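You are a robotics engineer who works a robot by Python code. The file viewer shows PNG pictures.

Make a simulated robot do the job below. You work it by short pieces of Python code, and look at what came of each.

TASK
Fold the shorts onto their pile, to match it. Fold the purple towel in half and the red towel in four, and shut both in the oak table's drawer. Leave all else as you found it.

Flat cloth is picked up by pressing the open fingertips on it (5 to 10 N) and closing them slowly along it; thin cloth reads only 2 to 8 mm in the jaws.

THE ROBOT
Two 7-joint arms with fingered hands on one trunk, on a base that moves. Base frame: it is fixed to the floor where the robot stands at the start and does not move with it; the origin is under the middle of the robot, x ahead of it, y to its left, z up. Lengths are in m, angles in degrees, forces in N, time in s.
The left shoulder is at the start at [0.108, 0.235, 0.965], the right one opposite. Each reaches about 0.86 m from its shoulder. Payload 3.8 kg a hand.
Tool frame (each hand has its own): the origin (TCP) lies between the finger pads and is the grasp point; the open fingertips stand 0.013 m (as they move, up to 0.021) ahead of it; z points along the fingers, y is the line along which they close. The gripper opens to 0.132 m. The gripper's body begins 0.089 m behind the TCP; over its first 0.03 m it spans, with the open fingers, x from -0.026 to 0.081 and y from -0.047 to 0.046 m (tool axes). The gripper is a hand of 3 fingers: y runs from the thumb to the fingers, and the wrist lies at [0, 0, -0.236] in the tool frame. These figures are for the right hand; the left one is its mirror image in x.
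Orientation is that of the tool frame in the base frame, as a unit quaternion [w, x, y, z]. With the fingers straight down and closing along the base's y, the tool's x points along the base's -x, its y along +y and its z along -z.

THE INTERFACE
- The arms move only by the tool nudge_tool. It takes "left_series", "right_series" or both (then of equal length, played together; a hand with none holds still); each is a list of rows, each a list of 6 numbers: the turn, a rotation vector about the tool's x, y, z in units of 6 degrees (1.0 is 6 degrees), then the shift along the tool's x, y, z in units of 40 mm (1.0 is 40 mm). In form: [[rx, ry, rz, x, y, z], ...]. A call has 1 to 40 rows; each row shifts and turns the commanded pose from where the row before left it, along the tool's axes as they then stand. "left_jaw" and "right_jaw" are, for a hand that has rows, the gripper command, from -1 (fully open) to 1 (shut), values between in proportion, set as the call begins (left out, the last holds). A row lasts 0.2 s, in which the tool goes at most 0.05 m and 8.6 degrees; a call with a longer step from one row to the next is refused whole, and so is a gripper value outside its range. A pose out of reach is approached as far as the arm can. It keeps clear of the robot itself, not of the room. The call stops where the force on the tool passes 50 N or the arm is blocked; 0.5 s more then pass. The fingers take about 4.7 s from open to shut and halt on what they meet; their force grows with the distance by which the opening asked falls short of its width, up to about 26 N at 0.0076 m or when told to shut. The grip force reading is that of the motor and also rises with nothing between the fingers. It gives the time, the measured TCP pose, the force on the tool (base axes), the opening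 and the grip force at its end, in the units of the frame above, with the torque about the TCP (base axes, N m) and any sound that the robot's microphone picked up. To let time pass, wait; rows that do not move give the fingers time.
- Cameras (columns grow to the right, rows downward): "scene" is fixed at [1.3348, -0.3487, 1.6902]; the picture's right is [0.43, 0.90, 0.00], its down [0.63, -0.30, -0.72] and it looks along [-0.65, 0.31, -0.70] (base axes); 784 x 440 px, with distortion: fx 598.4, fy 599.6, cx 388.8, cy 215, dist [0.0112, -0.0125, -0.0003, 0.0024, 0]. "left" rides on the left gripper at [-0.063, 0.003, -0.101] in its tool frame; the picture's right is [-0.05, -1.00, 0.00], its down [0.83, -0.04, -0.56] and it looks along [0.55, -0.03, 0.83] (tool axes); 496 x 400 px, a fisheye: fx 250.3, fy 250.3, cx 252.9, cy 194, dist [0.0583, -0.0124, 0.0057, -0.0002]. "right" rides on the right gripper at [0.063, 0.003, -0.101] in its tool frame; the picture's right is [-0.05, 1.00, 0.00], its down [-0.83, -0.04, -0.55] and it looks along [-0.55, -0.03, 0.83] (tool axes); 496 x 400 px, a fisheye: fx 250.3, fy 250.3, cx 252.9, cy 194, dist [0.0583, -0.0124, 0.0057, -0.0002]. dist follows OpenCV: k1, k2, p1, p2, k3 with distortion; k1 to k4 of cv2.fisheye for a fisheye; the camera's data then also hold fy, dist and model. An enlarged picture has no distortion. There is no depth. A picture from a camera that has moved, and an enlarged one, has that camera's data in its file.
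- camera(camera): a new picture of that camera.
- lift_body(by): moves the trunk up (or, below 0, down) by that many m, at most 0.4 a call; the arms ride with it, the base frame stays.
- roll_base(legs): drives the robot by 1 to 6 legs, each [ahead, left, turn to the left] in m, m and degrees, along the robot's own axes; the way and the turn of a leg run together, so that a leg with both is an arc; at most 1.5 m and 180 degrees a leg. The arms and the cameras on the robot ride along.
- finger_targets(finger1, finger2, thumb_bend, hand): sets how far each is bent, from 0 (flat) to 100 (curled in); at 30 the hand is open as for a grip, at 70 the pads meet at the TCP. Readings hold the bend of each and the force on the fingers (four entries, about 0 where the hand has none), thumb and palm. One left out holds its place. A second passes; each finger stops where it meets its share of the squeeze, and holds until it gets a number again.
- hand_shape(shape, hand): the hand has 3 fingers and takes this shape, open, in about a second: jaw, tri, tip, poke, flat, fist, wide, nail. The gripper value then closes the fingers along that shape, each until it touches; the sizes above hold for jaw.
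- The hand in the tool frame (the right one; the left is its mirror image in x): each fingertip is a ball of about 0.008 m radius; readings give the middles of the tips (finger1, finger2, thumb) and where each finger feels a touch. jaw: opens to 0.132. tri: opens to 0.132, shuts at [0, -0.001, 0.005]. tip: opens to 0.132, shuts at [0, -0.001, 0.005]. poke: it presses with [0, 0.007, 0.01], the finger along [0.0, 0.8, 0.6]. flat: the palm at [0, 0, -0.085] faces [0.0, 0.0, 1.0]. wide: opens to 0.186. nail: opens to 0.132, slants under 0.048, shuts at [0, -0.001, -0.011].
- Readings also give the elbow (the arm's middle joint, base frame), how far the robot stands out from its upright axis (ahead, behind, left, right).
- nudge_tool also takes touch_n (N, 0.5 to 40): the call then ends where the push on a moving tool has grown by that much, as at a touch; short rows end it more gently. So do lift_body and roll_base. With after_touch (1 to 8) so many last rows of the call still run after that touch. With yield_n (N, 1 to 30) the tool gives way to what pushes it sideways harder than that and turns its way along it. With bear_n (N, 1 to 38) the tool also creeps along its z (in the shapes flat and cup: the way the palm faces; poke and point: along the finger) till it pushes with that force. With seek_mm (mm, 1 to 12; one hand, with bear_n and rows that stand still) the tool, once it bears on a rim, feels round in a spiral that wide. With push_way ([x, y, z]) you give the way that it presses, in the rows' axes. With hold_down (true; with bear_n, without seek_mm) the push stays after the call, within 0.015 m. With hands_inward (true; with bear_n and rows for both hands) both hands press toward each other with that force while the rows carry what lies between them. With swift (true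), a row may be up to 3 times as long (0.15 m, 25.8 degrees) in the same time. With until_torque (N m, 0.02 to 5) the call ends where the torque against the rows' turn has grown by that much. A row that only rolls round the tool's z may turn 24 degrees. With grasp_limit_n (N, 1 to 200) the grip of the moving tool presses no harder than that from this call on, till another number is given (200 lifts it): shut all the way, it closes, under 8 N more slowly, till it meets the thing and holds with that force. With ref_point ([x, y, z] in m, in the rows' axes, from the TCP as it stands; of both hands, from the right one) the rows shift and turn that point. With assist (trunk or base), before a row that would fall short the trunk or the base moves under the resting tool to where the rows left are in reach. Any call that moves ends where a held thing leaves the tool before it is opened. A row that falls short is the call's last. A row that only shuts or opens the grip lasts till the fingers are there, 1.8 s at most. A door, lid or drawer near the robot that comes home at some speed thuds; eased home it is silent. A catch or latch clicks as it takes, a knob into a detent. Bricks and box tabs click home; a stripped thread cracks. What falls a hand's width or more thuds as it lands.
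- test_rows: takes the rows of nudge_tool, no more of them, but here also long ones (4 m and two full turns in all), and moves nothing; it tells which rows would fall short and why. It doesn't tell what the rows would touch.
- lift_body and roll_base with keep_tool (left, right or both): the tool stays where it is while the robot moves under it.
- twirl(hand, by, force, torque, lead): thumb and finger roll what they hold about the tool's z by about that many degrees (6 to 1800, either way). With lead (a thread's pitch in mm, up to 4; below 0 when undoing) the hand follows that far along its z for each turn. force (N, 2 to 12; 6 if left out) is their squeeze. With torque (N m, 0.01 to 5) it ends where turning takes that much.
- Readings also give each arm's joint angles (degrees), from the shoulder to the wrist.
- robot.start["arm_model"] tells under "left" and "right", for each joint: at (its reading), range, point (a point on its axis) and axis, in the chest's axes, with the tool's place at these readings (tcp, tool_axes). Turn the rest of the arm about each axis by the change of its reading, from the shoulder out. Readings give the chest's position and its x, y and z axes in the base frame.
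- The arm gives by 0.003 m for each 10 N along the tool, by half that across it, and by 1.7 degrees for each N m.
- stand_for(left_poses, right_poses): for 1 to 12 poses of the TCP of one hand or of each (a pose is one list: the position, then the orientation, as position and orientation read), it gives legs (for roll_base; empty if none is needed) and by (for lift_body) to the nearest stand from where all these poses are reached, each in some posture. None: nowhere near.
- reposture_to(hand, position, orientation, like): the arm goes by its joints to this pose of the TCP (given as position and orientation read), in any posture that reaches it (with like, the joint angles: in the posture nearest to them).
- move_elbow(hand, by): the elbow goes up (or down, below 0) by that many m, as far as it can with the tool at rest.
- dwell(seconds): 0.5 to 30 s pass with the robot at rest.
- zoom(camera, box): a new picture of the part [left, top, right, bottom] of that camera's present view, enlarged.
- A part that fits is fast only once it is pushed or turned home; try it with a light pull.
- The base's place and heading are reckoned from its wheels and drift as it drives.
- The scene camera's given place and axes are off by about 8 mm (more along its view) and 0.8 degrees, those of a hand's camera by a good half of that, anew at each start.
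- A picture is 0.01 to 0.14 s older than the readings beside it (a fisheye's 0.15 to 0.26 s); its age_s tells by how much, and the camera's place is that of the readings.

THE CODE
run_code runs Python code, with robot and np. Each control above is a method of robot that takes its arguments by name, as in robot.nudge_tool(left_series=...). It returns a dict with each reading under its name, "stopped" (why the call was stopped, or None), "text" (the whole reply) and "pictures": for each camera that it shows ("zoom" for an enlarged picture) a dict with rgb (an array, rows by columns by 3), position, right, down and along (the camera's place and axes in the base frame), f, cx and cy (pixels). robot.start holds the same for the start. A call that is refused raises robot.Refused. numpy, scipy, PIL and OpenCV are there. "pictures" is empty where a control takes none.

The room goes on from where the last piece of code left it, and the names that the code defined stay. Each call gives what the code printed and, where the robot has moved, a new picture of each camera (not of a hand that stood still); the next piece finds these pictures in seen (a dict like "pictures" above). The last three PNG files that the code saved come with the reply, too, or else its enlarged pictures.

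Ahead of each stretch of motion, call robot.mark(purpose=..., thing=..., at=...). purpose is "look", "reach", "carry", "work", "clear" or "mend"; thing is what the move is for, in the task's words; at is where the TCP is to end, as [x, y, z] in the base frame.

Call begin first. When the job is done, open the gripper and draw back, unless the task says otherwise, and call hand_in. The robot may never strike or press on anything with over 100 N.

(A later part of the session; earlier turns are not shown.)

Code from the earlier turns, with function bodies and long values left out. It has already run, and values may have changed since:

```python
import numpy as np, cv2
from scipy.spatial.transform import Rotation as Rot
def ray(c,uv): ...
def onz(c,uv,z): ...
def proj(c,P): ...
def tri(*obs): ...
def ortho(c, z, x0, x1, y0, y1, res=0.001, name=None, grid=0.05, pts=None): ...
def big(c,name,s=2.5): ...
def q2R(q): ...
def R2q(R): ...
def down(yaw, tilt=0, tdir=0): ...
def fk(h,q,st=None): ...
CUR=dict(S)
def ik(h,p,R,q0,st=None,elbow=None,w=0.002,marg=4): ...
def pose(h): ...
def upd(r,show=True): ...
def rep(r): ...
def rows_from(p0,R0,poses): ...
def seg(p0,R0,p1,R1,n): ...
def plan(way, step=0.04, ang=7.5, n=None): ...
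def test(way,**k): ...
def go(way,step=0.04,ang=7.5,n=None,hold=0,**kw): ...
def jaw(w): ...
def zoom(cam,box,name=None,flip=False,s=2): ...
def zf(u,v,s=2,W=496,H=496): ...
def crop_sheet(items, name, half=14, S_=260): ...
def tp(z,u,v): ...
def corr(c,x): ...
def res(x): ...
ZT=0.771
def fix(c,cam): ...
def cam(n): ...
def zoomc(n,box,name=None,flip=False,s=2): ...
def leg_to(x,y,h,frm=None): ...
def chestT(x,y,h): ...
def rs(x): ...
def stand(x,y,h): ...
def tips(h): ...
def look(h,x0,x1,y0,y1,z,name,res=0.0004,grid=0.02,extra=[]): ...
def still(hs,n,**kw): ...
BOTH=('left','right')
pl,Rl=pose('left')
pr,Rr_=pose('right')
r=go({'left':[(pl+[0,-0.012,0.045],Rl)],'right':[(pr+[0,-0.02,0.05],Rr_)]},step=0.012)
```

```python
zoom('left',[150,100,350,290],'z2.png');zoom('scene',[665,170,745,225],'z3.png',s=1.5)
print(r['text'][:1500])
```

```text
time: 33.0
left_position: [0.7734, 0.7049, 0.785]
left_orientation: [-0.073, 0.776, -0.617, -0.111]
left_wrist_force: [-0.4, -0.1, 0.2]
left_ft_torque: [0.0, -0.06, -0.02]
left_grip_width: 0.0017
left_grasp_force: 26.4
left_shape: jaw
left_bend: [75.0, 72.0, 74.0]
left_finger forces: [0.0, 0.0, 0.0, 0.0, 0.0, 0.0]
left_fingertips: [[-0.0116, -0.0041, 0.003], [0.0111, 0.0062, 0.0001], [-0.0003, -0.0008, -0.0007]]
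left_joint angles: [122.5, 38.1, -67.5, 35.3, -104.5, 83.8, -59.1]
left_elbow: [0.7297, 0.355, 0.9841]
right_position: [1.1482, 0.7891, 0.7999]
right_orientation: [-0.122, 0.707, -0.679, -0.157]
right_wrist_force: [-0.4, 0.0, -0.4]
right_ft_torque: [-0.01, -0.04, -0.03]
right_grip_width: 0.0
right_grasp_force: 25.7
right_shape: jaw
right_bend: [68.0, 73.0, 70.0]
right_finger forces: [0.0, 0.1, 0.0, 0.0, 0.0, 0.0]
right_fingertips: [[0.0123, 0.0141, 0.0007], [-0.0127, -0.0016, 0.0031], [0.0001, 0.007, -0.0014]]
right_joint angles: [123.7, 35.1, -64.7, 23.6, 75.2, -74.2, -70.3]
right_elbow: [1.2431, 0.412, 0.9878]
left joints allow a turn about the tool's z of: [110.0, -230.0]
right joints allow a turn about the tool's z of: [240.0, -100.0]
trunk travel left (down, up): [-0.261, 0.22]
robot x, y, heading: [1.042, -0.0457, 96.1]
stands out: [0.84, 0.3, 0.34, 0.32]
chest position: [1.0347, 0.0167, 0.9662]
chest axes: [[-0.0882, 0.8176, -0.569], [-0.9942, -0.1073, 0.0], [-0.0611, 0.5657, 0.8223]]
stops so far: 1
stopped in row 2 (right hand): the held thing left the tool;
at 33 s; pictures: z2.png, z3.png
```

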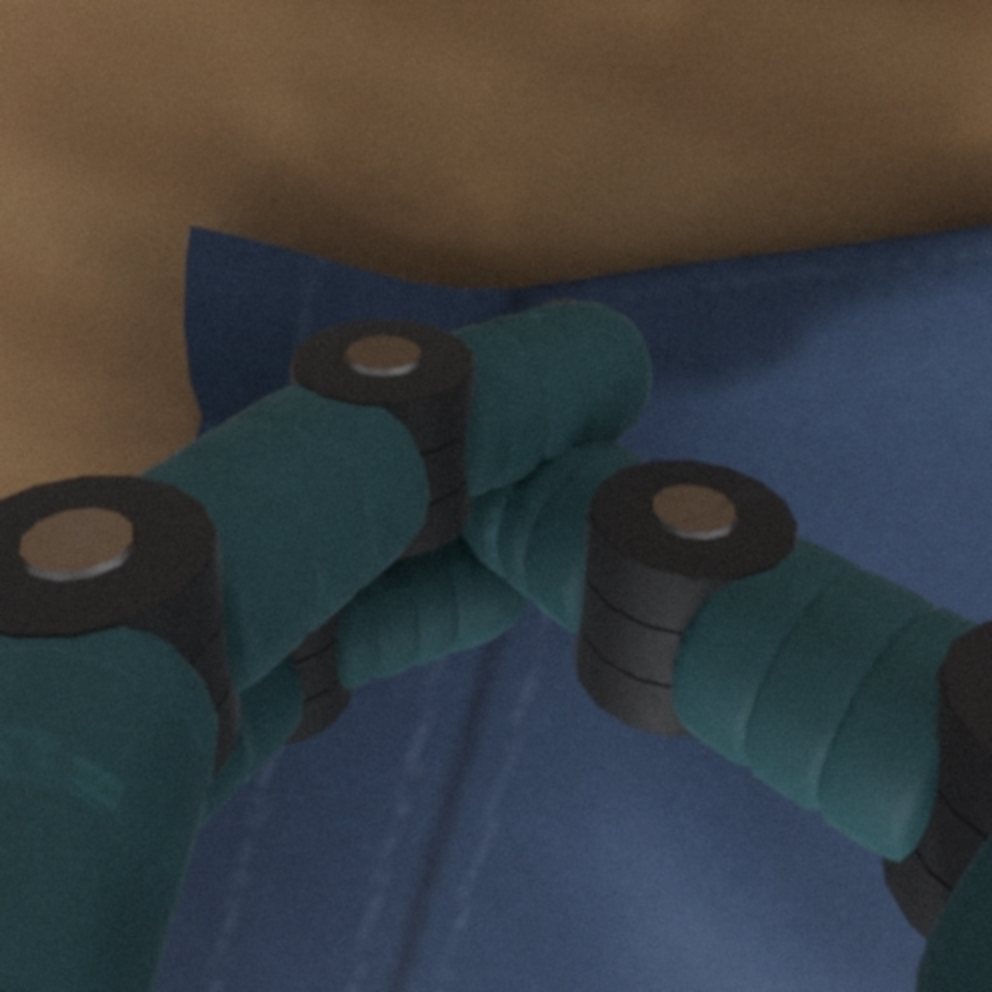

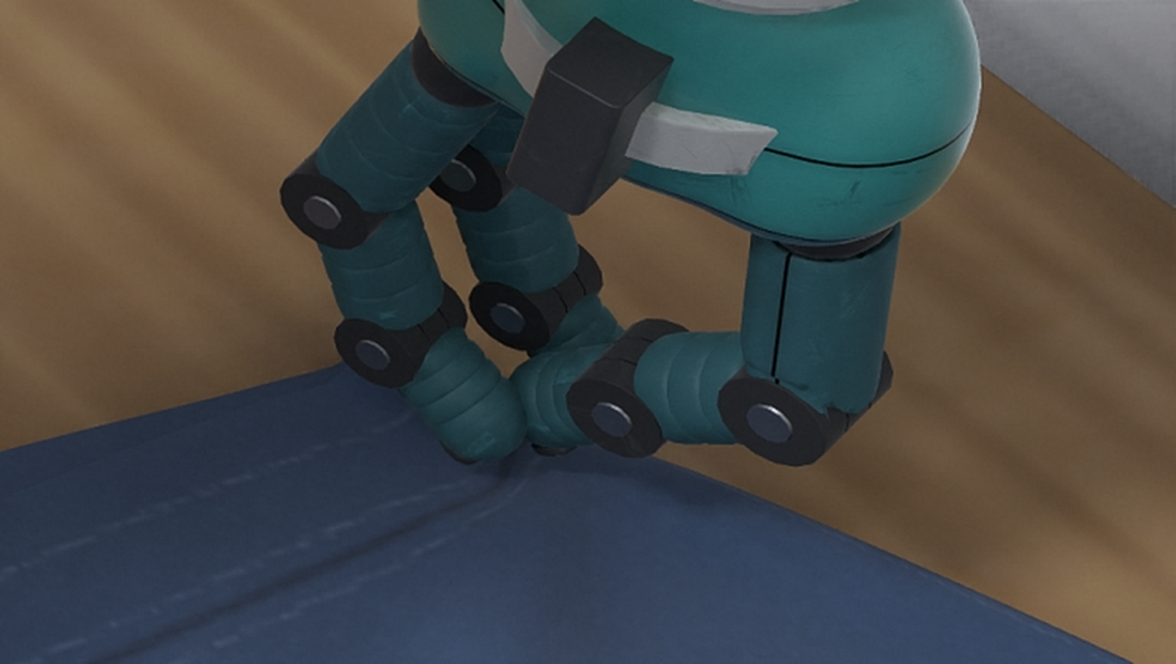

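```python
pl,Rl=pose('left');pr,Rr_=pose('right')
robot.mark(purpose='mend',thing='shorts',at=(pr+[0,-0.012,0.025]).tolist())
r=go({'left':[(pl+[0,-0.006,0.025],Rl)],'right':[(pr+[0,-0.012,0.025],Rr_)]},step=0.005,right_jaw=jaw(0.10))
zoom('left',[130,80,370,290],'z2.png');zoom('scene',[650,160,770,240],'z3.png',s=1.5)
look('right',1.0,1.3,0.62,0.9,ZT+.007,'o2.png',extra=tips('right'));
```

```text
t 34.7 stopped=None base=[1.042, -0.0457, 96.1] chest=[1.0346, 0.017, 0.9662]
 l p=[0.7732, 0.6997, 0.8103] F=[-0.1, -0.2, 0.2] w=0.0013 g=25.9 q=[124.2, 40.0, -67.2, 38.2, -104.0, 86.5, -57.9] el=[0.7221, 0.3531, 0.9956]
 r p=[1.1479, 0.7778, 0.8251] F=[0.0, 0.1, 0.1] w=0.0986 g=0.0 q=[123.9, 40.2, -64.2, 34.2, 74.6, -78.0, -64.8] el=[1.27, 0.412, 0.9958]
 extra {"left joints allow a turn about the tool's z of": [110.0, -230.0], "right joints allow a turn about the tool's z of": [240.0, -100.0], 'stops so far': 1}
at 35 s; pictures: scene, right, left, z2.png, z3.png, o2.png
```

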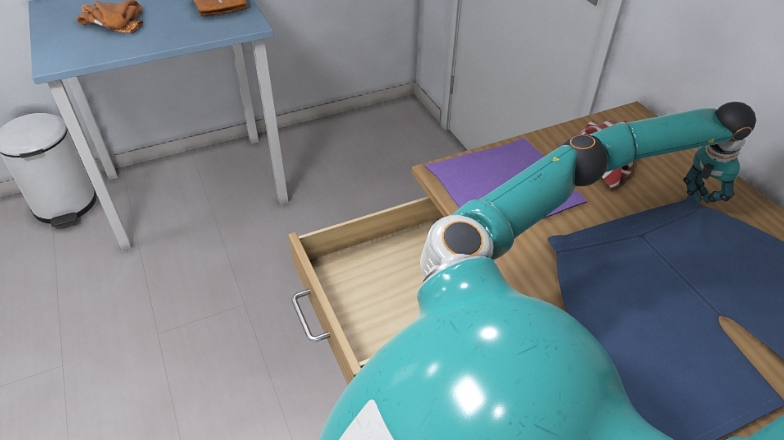

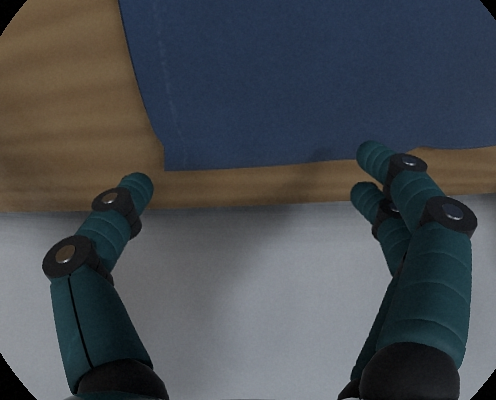

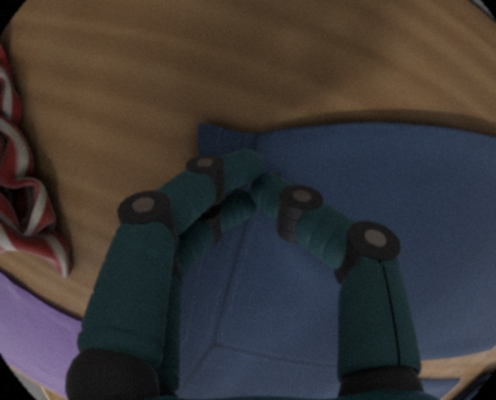

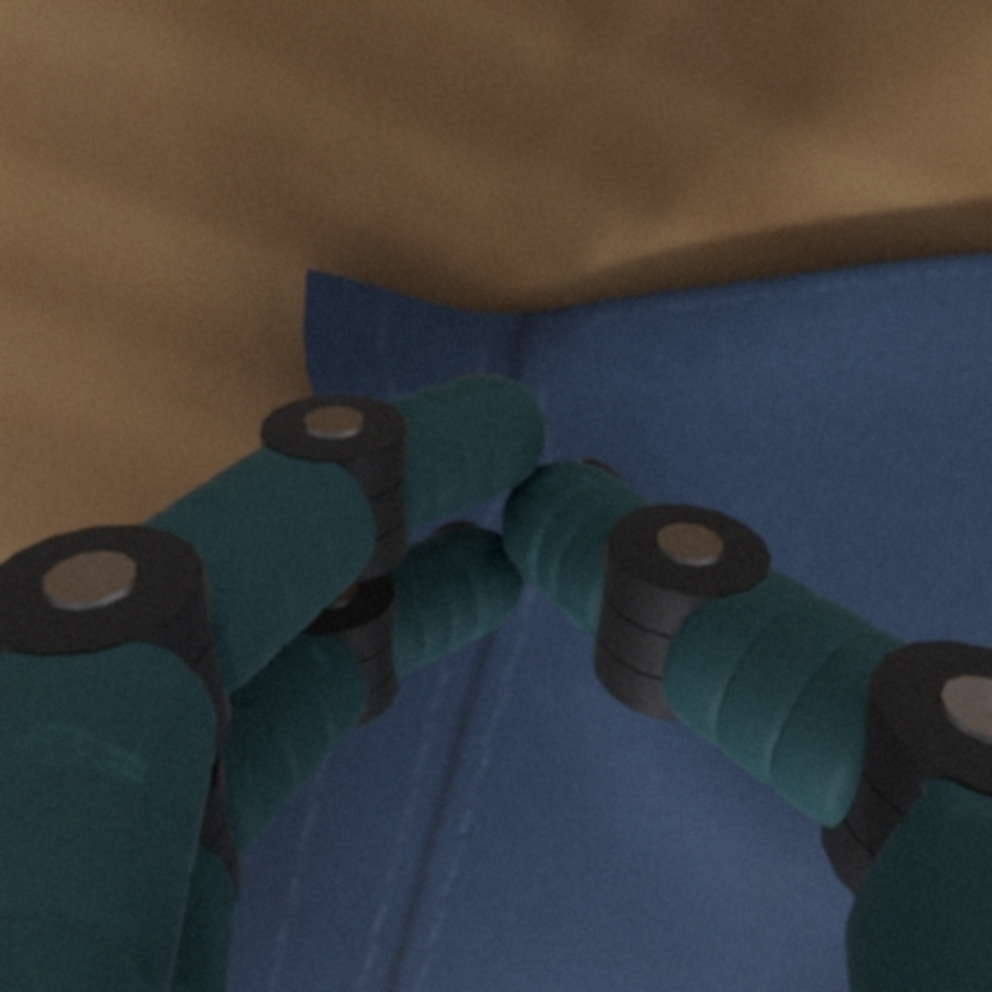

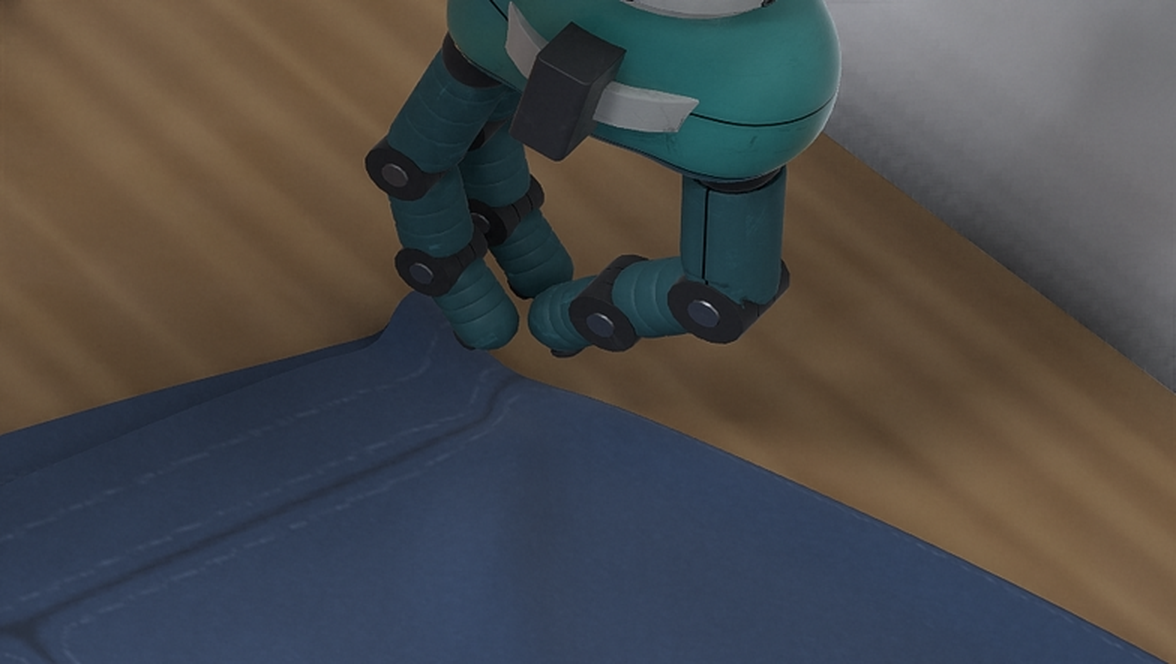

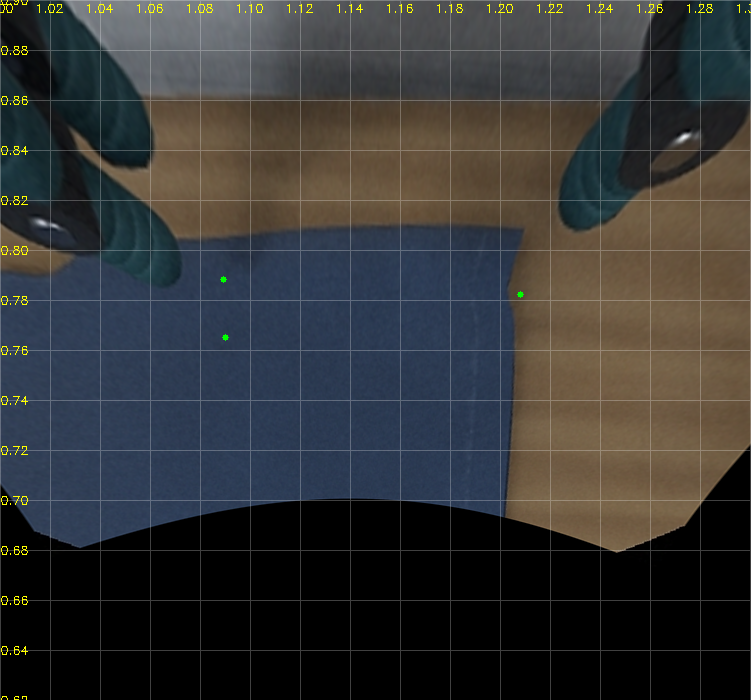

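```python
robot.mark(purpose='mend',thing='shorts',at=[1.118,0.785,0.81])
r=upd(robot.roll_base(legs=[[0.028,0,1.5]]))
look('left',0.62,1.0,0.52,0.82,ZT+.004,'o1.png',extra=tips('left'));look('right',1.0,1.3,0.62,0.9,ZT+.007,'o2.png',extra=tips('right'))
for h,p,yaw in(('left',[0.825,0.725,0.785],200),('right',[1.115,0.785,0.79],183)):
    for t in(8,11,14,17,20):
        print(h,t,ik(h,np.array(p),down(yaw,t,yaw-90),np.array(CUR[h+'_joint angles'])))
```

```text
t 36.1 stopped=None base=[1.0387, -0.0172, 97.7] chest=[1.0301, 0.0447, 0.9661]
 l p=[0.7517, 0.721, 0.8104] F=[0.0, -0.3, 0.4] w=0.0 g=5.2 q=[124.2, 39.9, -67.3, 38.2, -104.0, 86.5, -58.0] el=[0.709, 0.3731, 0.9959]
 r p=[1.1244, 0.8082, 0.8248] F=[-0.1, 0.3, 0.0] w=0.0986 g=0.2 q=[123.9, 40.1, -64.2, 34.3, 74.6, -78.0, -64.8] el=[1.256, 0.4449, 0.996]
 extra {'stops so far': 1}
left 8 (array([130. ,  22. , -85.7,  10.9, -84. ,  84.3, -60.4]), 0.0056, 1.9, array([0.815, 0.383, 0.996]))
left 11 (array([129.6,  21.5, -80.7,  10.9, -90.3,  83.8, -59.8]), 0.0009, 0.3, array([0.817, 0.383, 0.995]))
left 14 (array([ 125.1,   29.3,  -68.1,   30.3, -104.9,   85.2,  -49.5]), 0.0, 0.0, array([0.768, 0.384, 0.987]))
left 17 (array([ 123.5,   33.2,  -68.5,   39.9, -106.8,   84.1,  -43.9]), 0.0, 0.0, array([0.745, 0.381, 0.983]))
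left 20 (array([ 122.4,   35.9,  -68.8,   47. , -109.1,   82.9,  -39.5]), 0.0, 0.0, array([0.729, 0.378, 0.979]))
right 8 (array([129. ,  28.6, -88.6,  10.9, 100.3, -82.2, -75. ]), 0.01, 3.4, array([1.186, 0.438, 0.997]))
right 11 (array([128.9,  28.4, -88.1,  10.9,  99.2, -81. , -74.7]), 0.005, 1.7, array([1.185, 0.438, 0.997]))
right 14 (array([126.1,  29.3, -64.8,  14.6,  75.5, -82.5, -72.7]), 0.0, 0.0, array([1.193, 0.44 , 0.994]))
right 17 (array([122.4,  37.5, -65.6,  33.6,  74.8, -81.8, -62.5]), 0.0, 0.0, array([1.243, 0.446, 0.984]))
right 20 (array([120.6,  41.4, -65.9,  42.8,  73.3, -80. , -57.3]), 0.0, 0.0, array([1.267, 0.446, 0.979]))
at 36 s; pictures: scene, right, left, o1.png, o2.png
```

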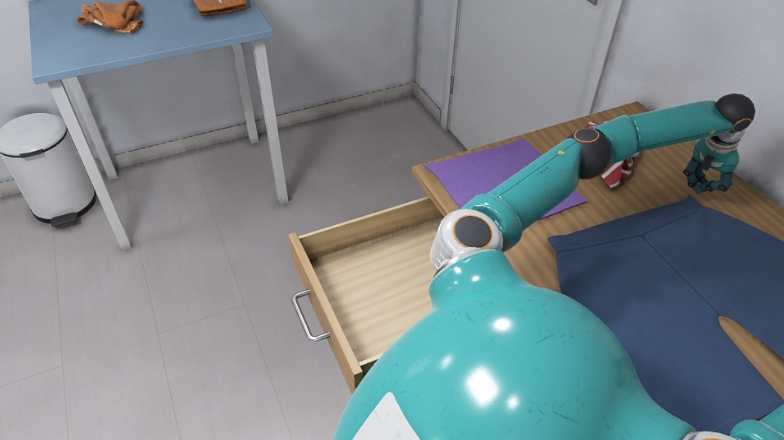

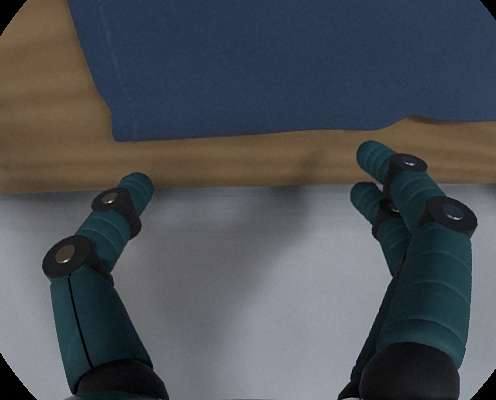

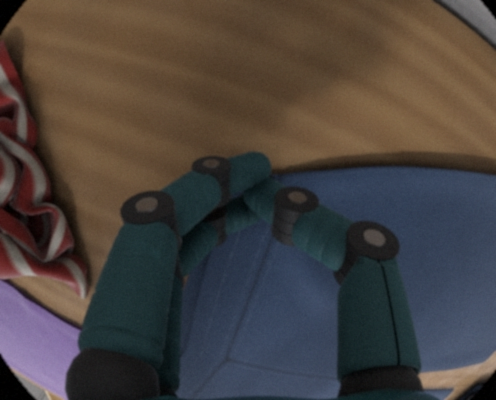

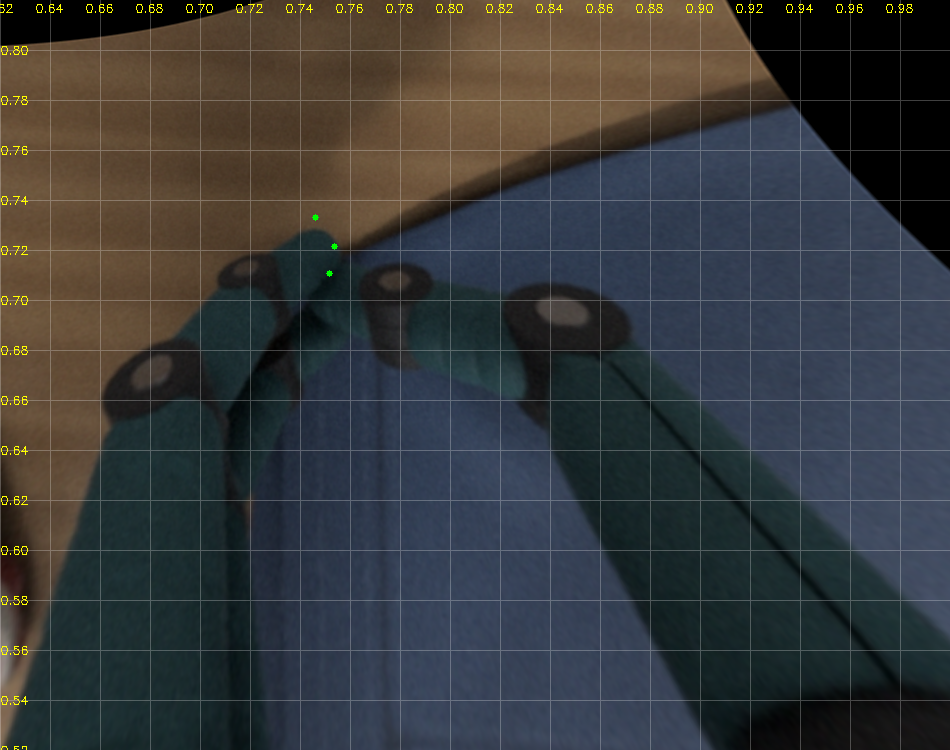

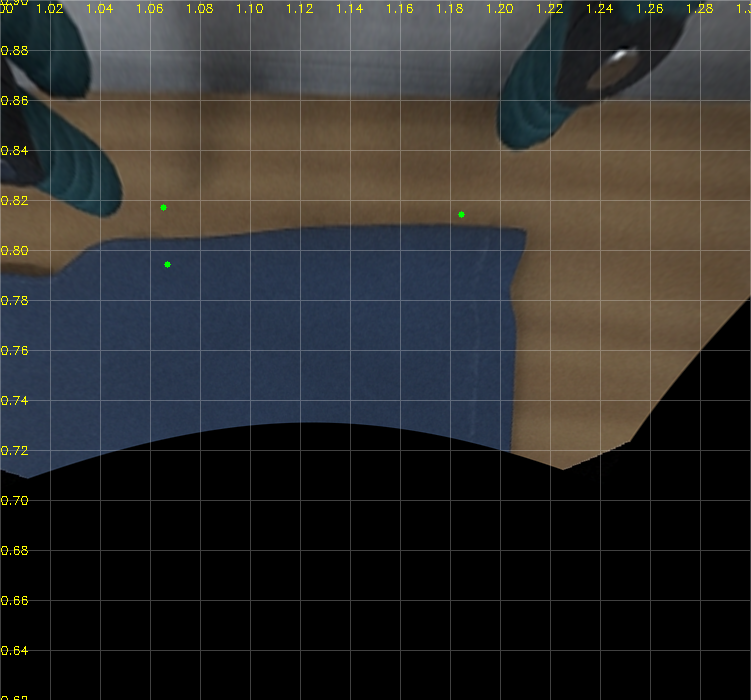

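```python
def grip_R(yaw,tilt,tdir,span=0.142):
    roll=np.degrees(0.012*abs(np.sin(np.radians(tilt)))/span)
    return down(0,roll,yaw)*down(0).inv()*down(yaw,tilt,tdir)
RL=grip_R(199,14,109); RR=grip_R(182,17,92)
gl=np.array([0.812,0.717,0.790]); gr=np.array([1.118,0.783,0.799])
r=go({'left':[(gl+[0,0,.016],RL),(gl,RL)],'right':[(gr+[0,0,.014],RR),(gr,RR)]},n=[16,5],left_jaw=jaw(.126),right_jaw=jaw(.126))
T0={h:np.array(CUR[h+'_ft_torque']) for h in BOTH}
r=still(BOTH,9,bear_n=8)
def load(h):
    # where along the closing line the push acts (m, + toward the fingers)
    p,R=pose(h); F=R.inv().apply(CUR[h+'_wrist_force']); T=R.inv().apply(np.array(CUR[h+'_ft_torque'])-T0[h])
    return dict(F=F.round(1),T=T.round(2),y=round(float(T[0]/F[2]),3) if abs(F[2])>1 else None,tips=tips(h).round(4).tolist())
for h in BOTH: print(h,load(h))
```

```text
t 40.7 stopped=None base=[1.0387, -0.0171, 97.7] chest=[1.0301, 0.0448, 0.9661]
 l p=[0.8116, 0.7171, 0.7895] F=[0.0, 0.1, 0.2] w=0.1258 g=0.0 q=[124.1, 33.9, -68.4, 38.1, -104.8, 86.7, -47.9] el=[0.7422, 0.3811, 0.9869]
 r p=[1.1177, 0.7836, 0.7989] F=[-0.1, -0.1, 0.3] w=0.1267 g=0.0 q=[122.1, 39.4, -64.1, 36.6, 74.7, -82.5, -60.8] el=[1.254, 0.4461, 0.9858]
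 extra {"left joints allow a turn about the tool's z of": [120.0, -220.0], "right joints allow a turn about the tool's z of": [230.0, -110.0], 'stops so far': 1}
t 43.2 stopped=None base=[1.0387, -0.0171, 97.7] chest=[1.0303, 0.0435, 0.9662]
 l p=[0.811, 0.7192, 0.7781] F=[1.4, -1.6, 8.5] w=0.1269 g=0.0 q=[123.5, 32.4, -68.8, 35.5, -105.1, 85.4, -49.1] el=[0.7488, 0.3821, 0.9811]
 r p=[1.1178, 0.7866, 0.7901] F=[0.2, -0.7, 8.2] w=0.1267 g=0.1 q=[122.0, 37.5, -64.1, 32.7, 74.2, -81.4, -62.3] el=[1.244, 0.4459, 0.982]
 extra {'left_mean force': [0.49, -0.59, 4.54], 'right_mean force': [-0.12, -0.56, 4.81], "left joints allow a turn about the tool's z of": [120.0, -220.0], "right joints allow a turn about the tool's z of": [230.0, -110.0], 'stops so far': 1}
left {'F': array([-0.2, -0.6, -8.7]), 'T': array([-0.25,  0.06,  0.01]), 'y': 0.028, 'tips': [[0.7397, 0.7089, 0.7774], [0.7456, 0.6853, 0.7722], [0.8783, 0.7435, 0.772]]}
right {'F': array([-1.7,  0. , -8. ]), 'T': array([ 0.12,  0.01, -0.07]), 'y': -0.014, 'tips': [[1.0462, 0.7737, 0.7841], [1.0469, 0.7967, 0.7902], [1.1897, 0.79, 0.7838]]}
at 43 s; pictures: scene, right, left
```

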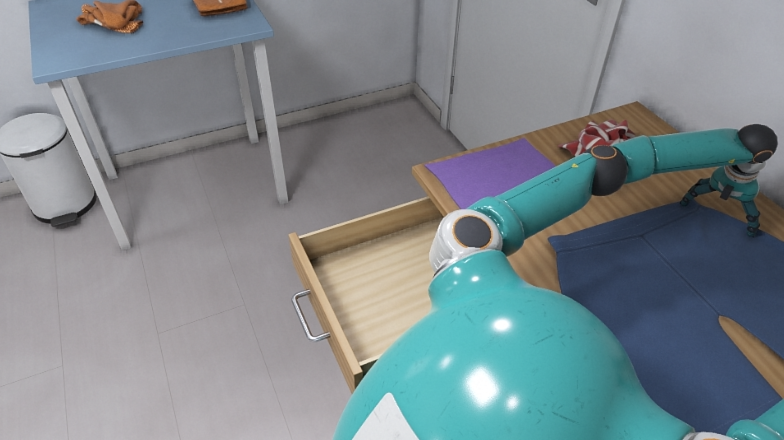

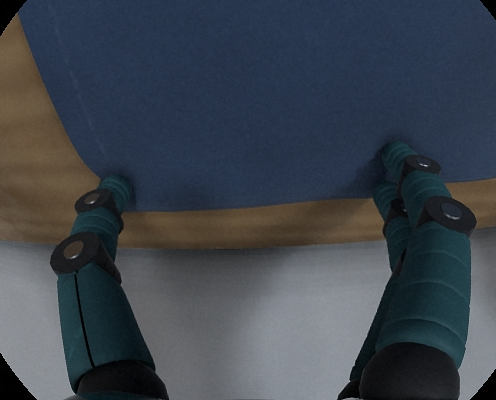

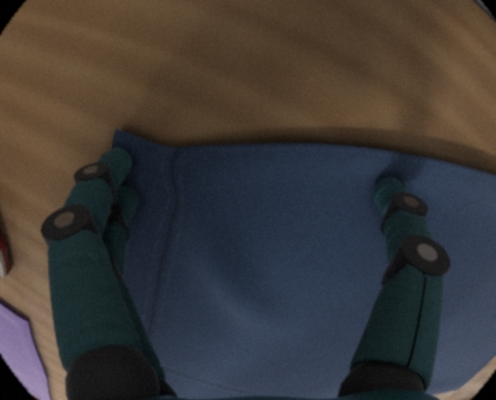

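```python
r=still(BOTH,9,bear_n=8,left_jaw=jaw(.065),right_jaw=jaw(.065))
for h in BOTH: print(h,load(h))
zoom('scene',[640,140,784,260],'z3.png',s=1.5);
```

```text
t 47.1 stopped=None base=[1.0387, -0.0171, 97.7] chest=[1.0299, 0.0437, 0.9662]
 l p=[0.8109, 0.7194, 0.7792] F=[0.2, 0.0, 8.7] w=0.0268 g=0.5 q=[123.8, 32.1, -68.8, 34.6, -105.0, 85.5, -49.6] el=[0.751, 0.382, 0.9822]
 r p=[1.1141, 0.7869, 0.7903] F=[-3.9, -1.3, 8.0] w=0.0388 g=0.7 q=[121.8, 37.6, -63.5, 33.0, 74.6, -81.1, -62.5] el=[1.2451, 0.446, 0.9819]
 extra {'left_mean force': [0.31, -0.42, 8.86], 'right_mean force': [-4.12, -0.76, 8.07], 'right_touch': [[0.016, 0.0457, 0.0134], None, None], "left joints allow a turn about the tool's z of": [120.0, -220.0], "right joints allow a turn about the tool's z of": [240.0, -110.0], 'stops so far': 1}
left {'F': array([-2. ,  0. , -8.5]), 'T': array([-0.12,  0.11,  0.06]), 'y': 0.014, 'tips': [[0.798, 0.729, 0.777], [0.7991, 0.7042, 0.7731], [0.8387, 0.7298, 0.7732]]}
right {'F': array([-1.2,  4.2, -7.8]), 'T': array([-0.24,  0.06,  0.07]), 'y': 0.031, 'tips': [[1.0693, 0.7746, 0.7834], [1.0996, 0.7997, 0.79], [1.1382, 0.789, 0.7867]]}
at 47 s; pictures: scene, right, left, z3.png
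```

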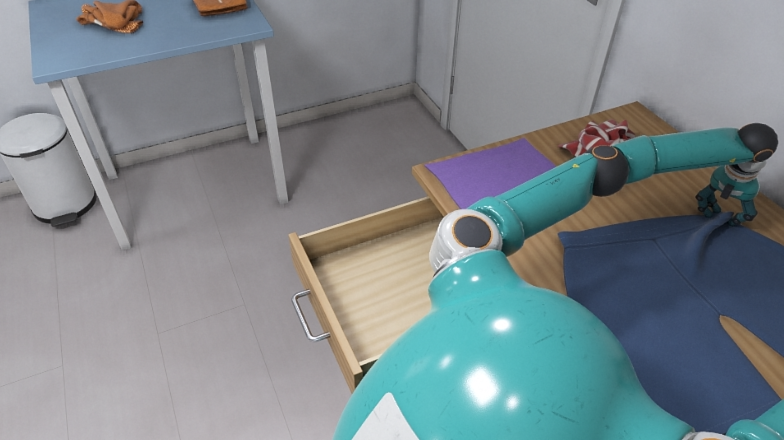

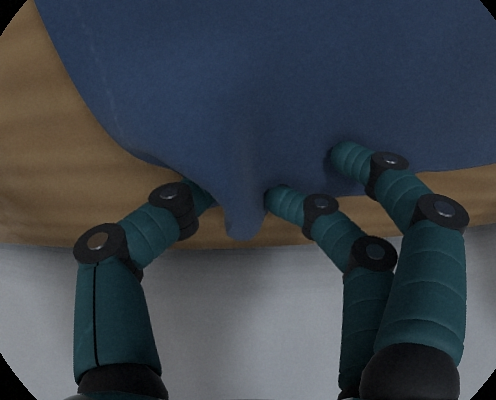

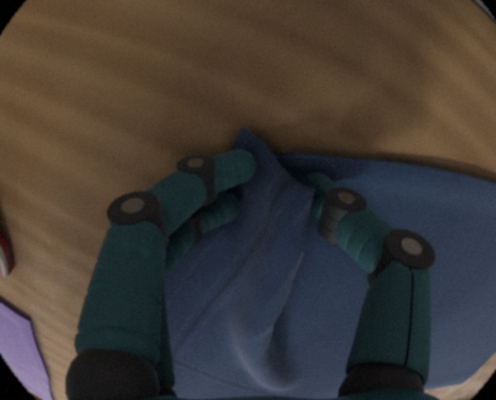

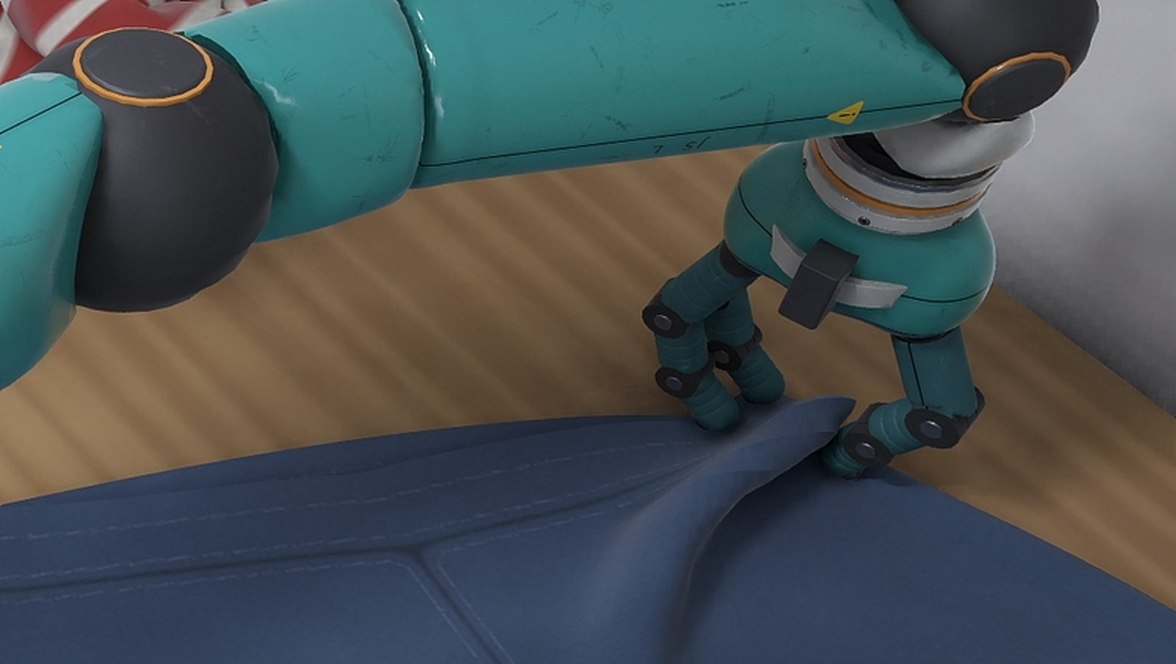

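```python
r=still(BOTH,5,bear_n=5,left_jaw=1,right_jaw=1)
for h in BOTH: print(h,load(h),CUR[h+'_finger forces'],CUR[h+'_bend'])
zoom('scene',[640,140,784,260],'z3.png',s=1.5);zoom('right',[130,90,370,290],'z1.png');
```

```text
t 48.8 stopped=None base=[1.0387, -0.0171, 97.7] chest=[1.0299, 0.0441, 0.966]
 l p=[0.8165, 0.7202, 0.7774] F=[8.5, 0.7, 4.3] w=0.0137 g=25.7 q=[123.6, 32.0, -68.5, 35.1, -104.7, 85.1, -49.5] el=[0.751, 0.3821, 0.9811]
 r p=[1.1085, 0.7856, 0.7905] F=[-11.8, -1.6, 6.1] w=0.0217 g=26.1 q=[121.7, 37.6, -63.3, 33.6, 74.9, -81.1, -62.0] el=[1.245, 0.4461, 0.9808]
 extra {'left_mean force': [7.99, 0.71, 3.44], 'right_mean force': [-10.67, -1.26, 5.79], 'right_touch': [[0.016, 0.0349, 0.0144], None, None], "left joints allow a turn about the tool's z of": [120.0, -220.0], "right joints allow a turn about the tool's z of": [230.0, -110.0], 'stops so far': 1}
left {'F': array([ 0.9, -8.2, -4.7]), 'T': array([0.18, 0.01, 0.08]), 'y': -0.038, 'tips': [[0.817, 0.7333, 0.78], [0.8194, 0.7091, 0.7733], [0.836, 0.727, 0.774]]} [0.1, 0.1, 0.0, 0.0, 0.1, 0.1] [76.0, 74.0, 61.0]
right {'F': array([-0.6, 12.1, -5.6]), 'T': array([-0.42,  0.06,  0.2 ]), 'y': 0.075, 'tips': [[1.0742, 0.7738, 0.7835], [1.1025, 0.7974, 0.7903], [1.1158, 0.7853, 0.7908]]} [0.4, 0.0, 0.0, 0.0, 0.0, 0.0] [54.0, 71.0, 67.0]
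at 49 s; pictures: scene, right, left, z3.png, z1.png
```

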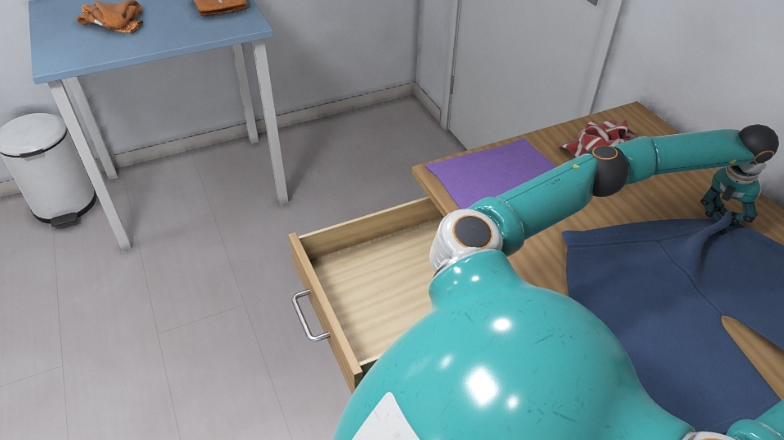

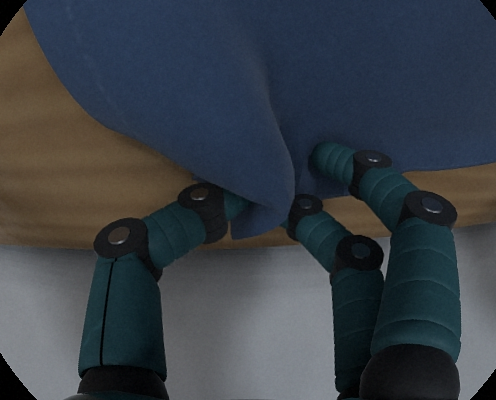

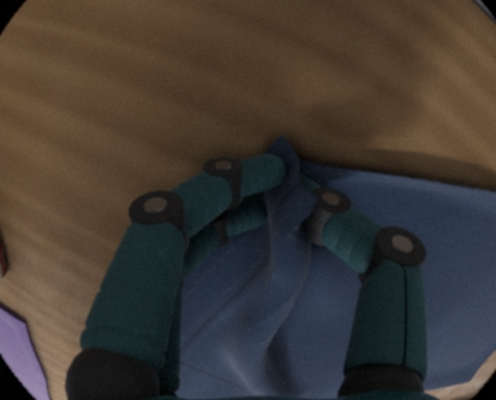

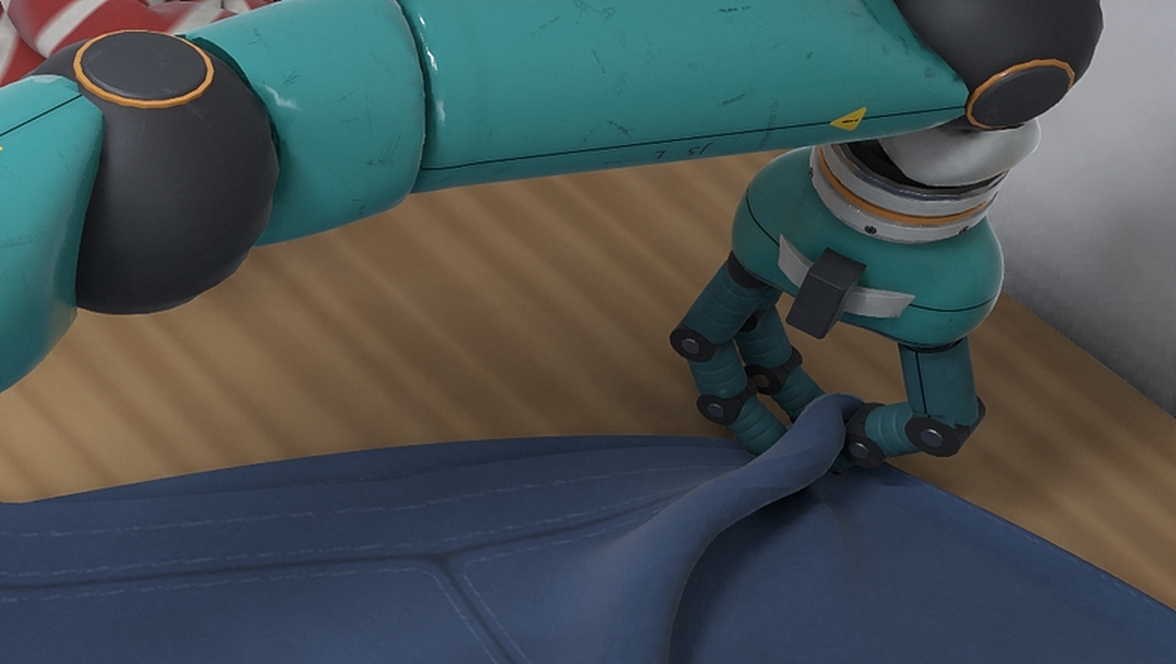

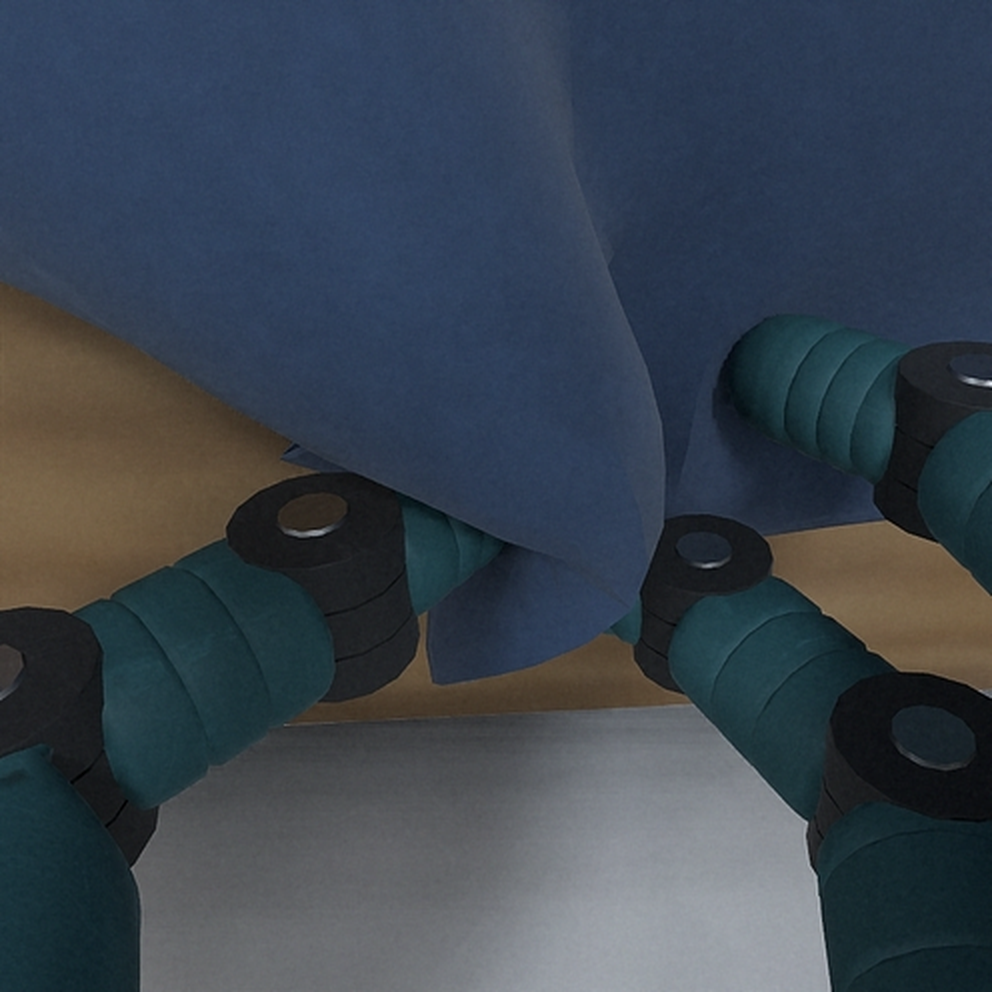

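```python
pl,Rl=pose('left');pr,Rr_=pose('right')
robot.mark(purpose='work',thing='shorts',at=(pr+[-0.02,-0.03,0.06]).tolist())
r=go({'left':[(pl+[0.008,0,0.001],Rl),(pl+[0.010,-0.018,0.055],Rl)],'right':[(pr+[-0.018,0,0.001],Rr_),(pr+[-0.02,-0.025,0.06],Rr_)]},n=[5,5])
for h in BOTH: print(h,load(h),CUR[h+'_finger forces'],CUR[h+'_bend'])
zoom('scene',[540,140,784,380],'z3.png',s=1.5);
```

```text
t 51.3 stopped=None base=[1.0387, -0.0171, 97.7] chest=[1.03, 0.045, 0.966]
 l p=[0.8212, 0.7024, 0.8285] F=[0.0, -0.1, -0.3] w=0.0103 g=26.0 q=[126.9, 36.4, -68.0, 44.0, -103.6, 91.3, -44.4] el=[0.732, 0.3771, 1.0061]
 r p=[1.0962, 0.7629, 0.8461] F=[-0.2, -0.1, -0.3] w=0.0051 g=11.3 q=[125.2, 40.5, -61.9, 42.7, 73.7, -88.8, -55.5] el=[1.2559, 0.445, 1.006]
 extra {"left joints allow a turn about the tool's z of": [120.0, -220.0], "right joints allow a turn about the tool's z of": [230.0, -110.0], 'stops so far': 1}
left {'F': array([0.2, 0. , 0.3]), 'T': array([ 0.02, -0.05,  0.01]), 'y': None, 'tips': [[0.8201, 0.715, 0.8291], [0.8241, 0.6913, 0.8244], [0.8387, 0.7096, 0.8265]]} [0.0, 0.0, 0.0, 0.0, 0.0, 0.0] [75.0, 74.0, 63.0]
right {'F': array([0.2, 0.2, 0.3]), 'T': array([ 0.  , -0.02,  0.01]), 'y': None, 'tips': [[1.0814, 0.7522, 0.8405], [1.0906, 0.7772, 0.8434], [1.1045, 0.7641, 0.8445]]} [0.0, 0.0, 0.1, 0.0, 0.1, 0.1] [67.0, 71.0, 69.0]
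at 51 s; pictures: scene, right, left, z3.png
```

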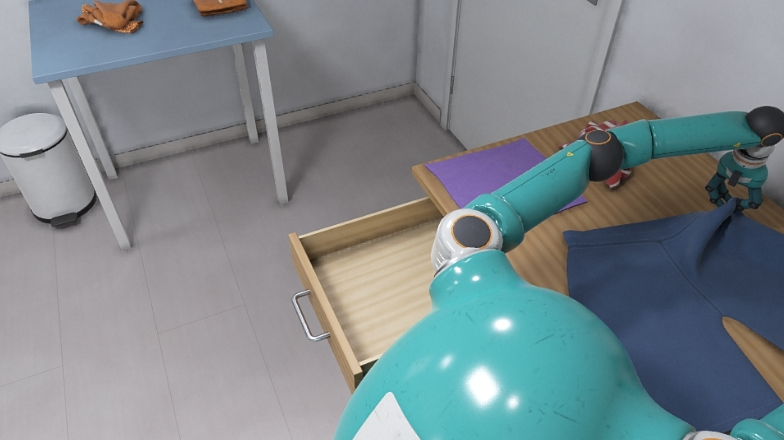

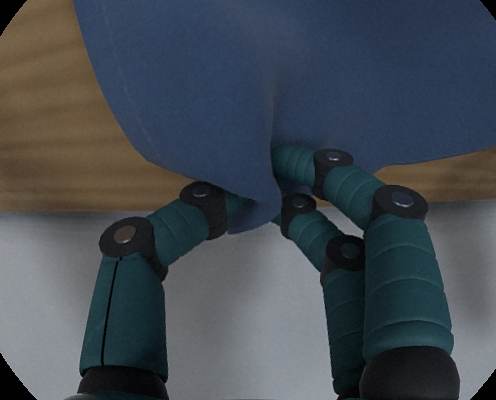

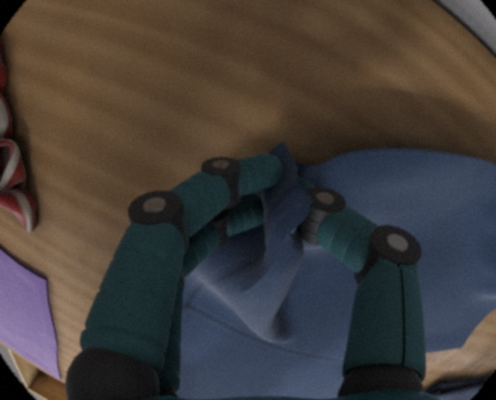

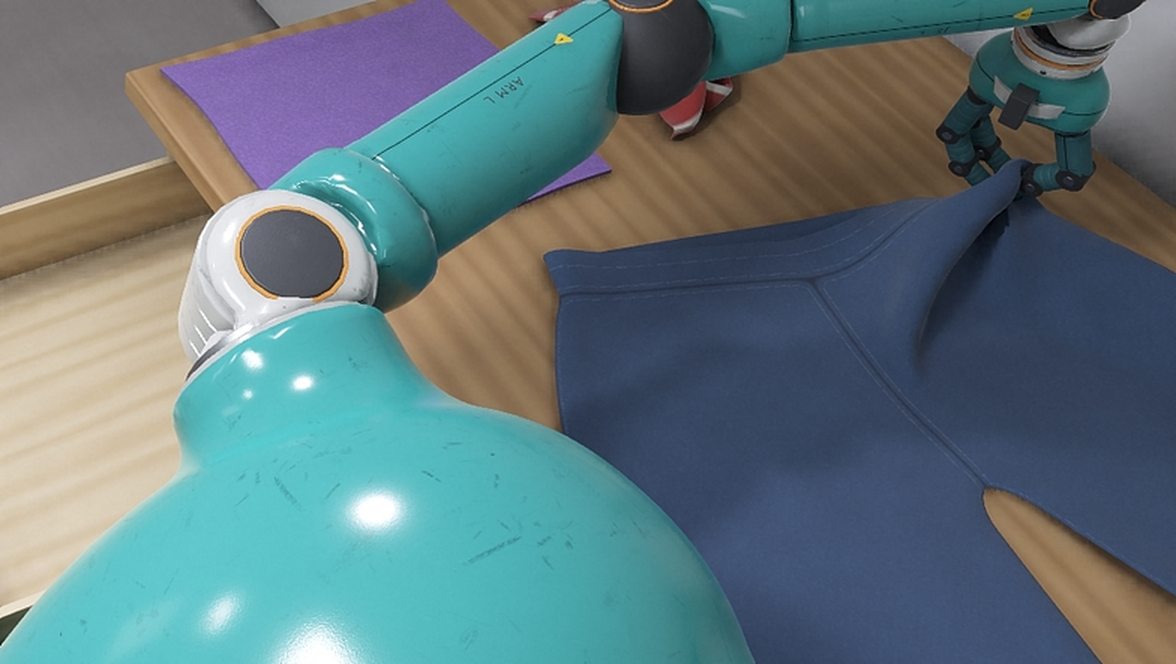

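```python
W2O=dict(p=np.array([0.970,0.512]),q=np.array([0.992,0.503]),a=-1.0)
def toO(c):
    c=dict(c); Rz=Rot.from_euler('z',W2O['a'],degrees=True)
    c['position']=Rz.apply(np.array(c['position'])-np.r_[W2O['p'],0])+np.r_[W2O['q'],0]
    for k in('right','down','along'): c[k]=Rz.apply(c[k])
    return c
def sortho(x0,x1,y0,y1,z=None,name='o.png',res=0.001,grid=0.05,pts=None):
    z=ZT+.004 if z is None else z
    c=toO(cam('scene')); uv=proj(c,[[x0,y0,z],[x0,y1,z],[x1,y0,z],[x1,y1,z]])
    box=[int(max(0,uv[:,0].min())),int(max(0,uv[:,1].min())),int(min(784,uv[:,0].max())),int(min(440,uv[:,1].max()))]
    return ortho(toO(zoomc('scene',box)),z,x0,x1,y0,y1,res,name,grid,pts)
sortho(0.6,1.3,0.1,0.9);
look('left',0.62,1.4,0.1,0.85,ZT+.004,'o1.png',res=0.001,grid=0.05);
```

```text
at 52 s; pictures: o.png, o1.png
```

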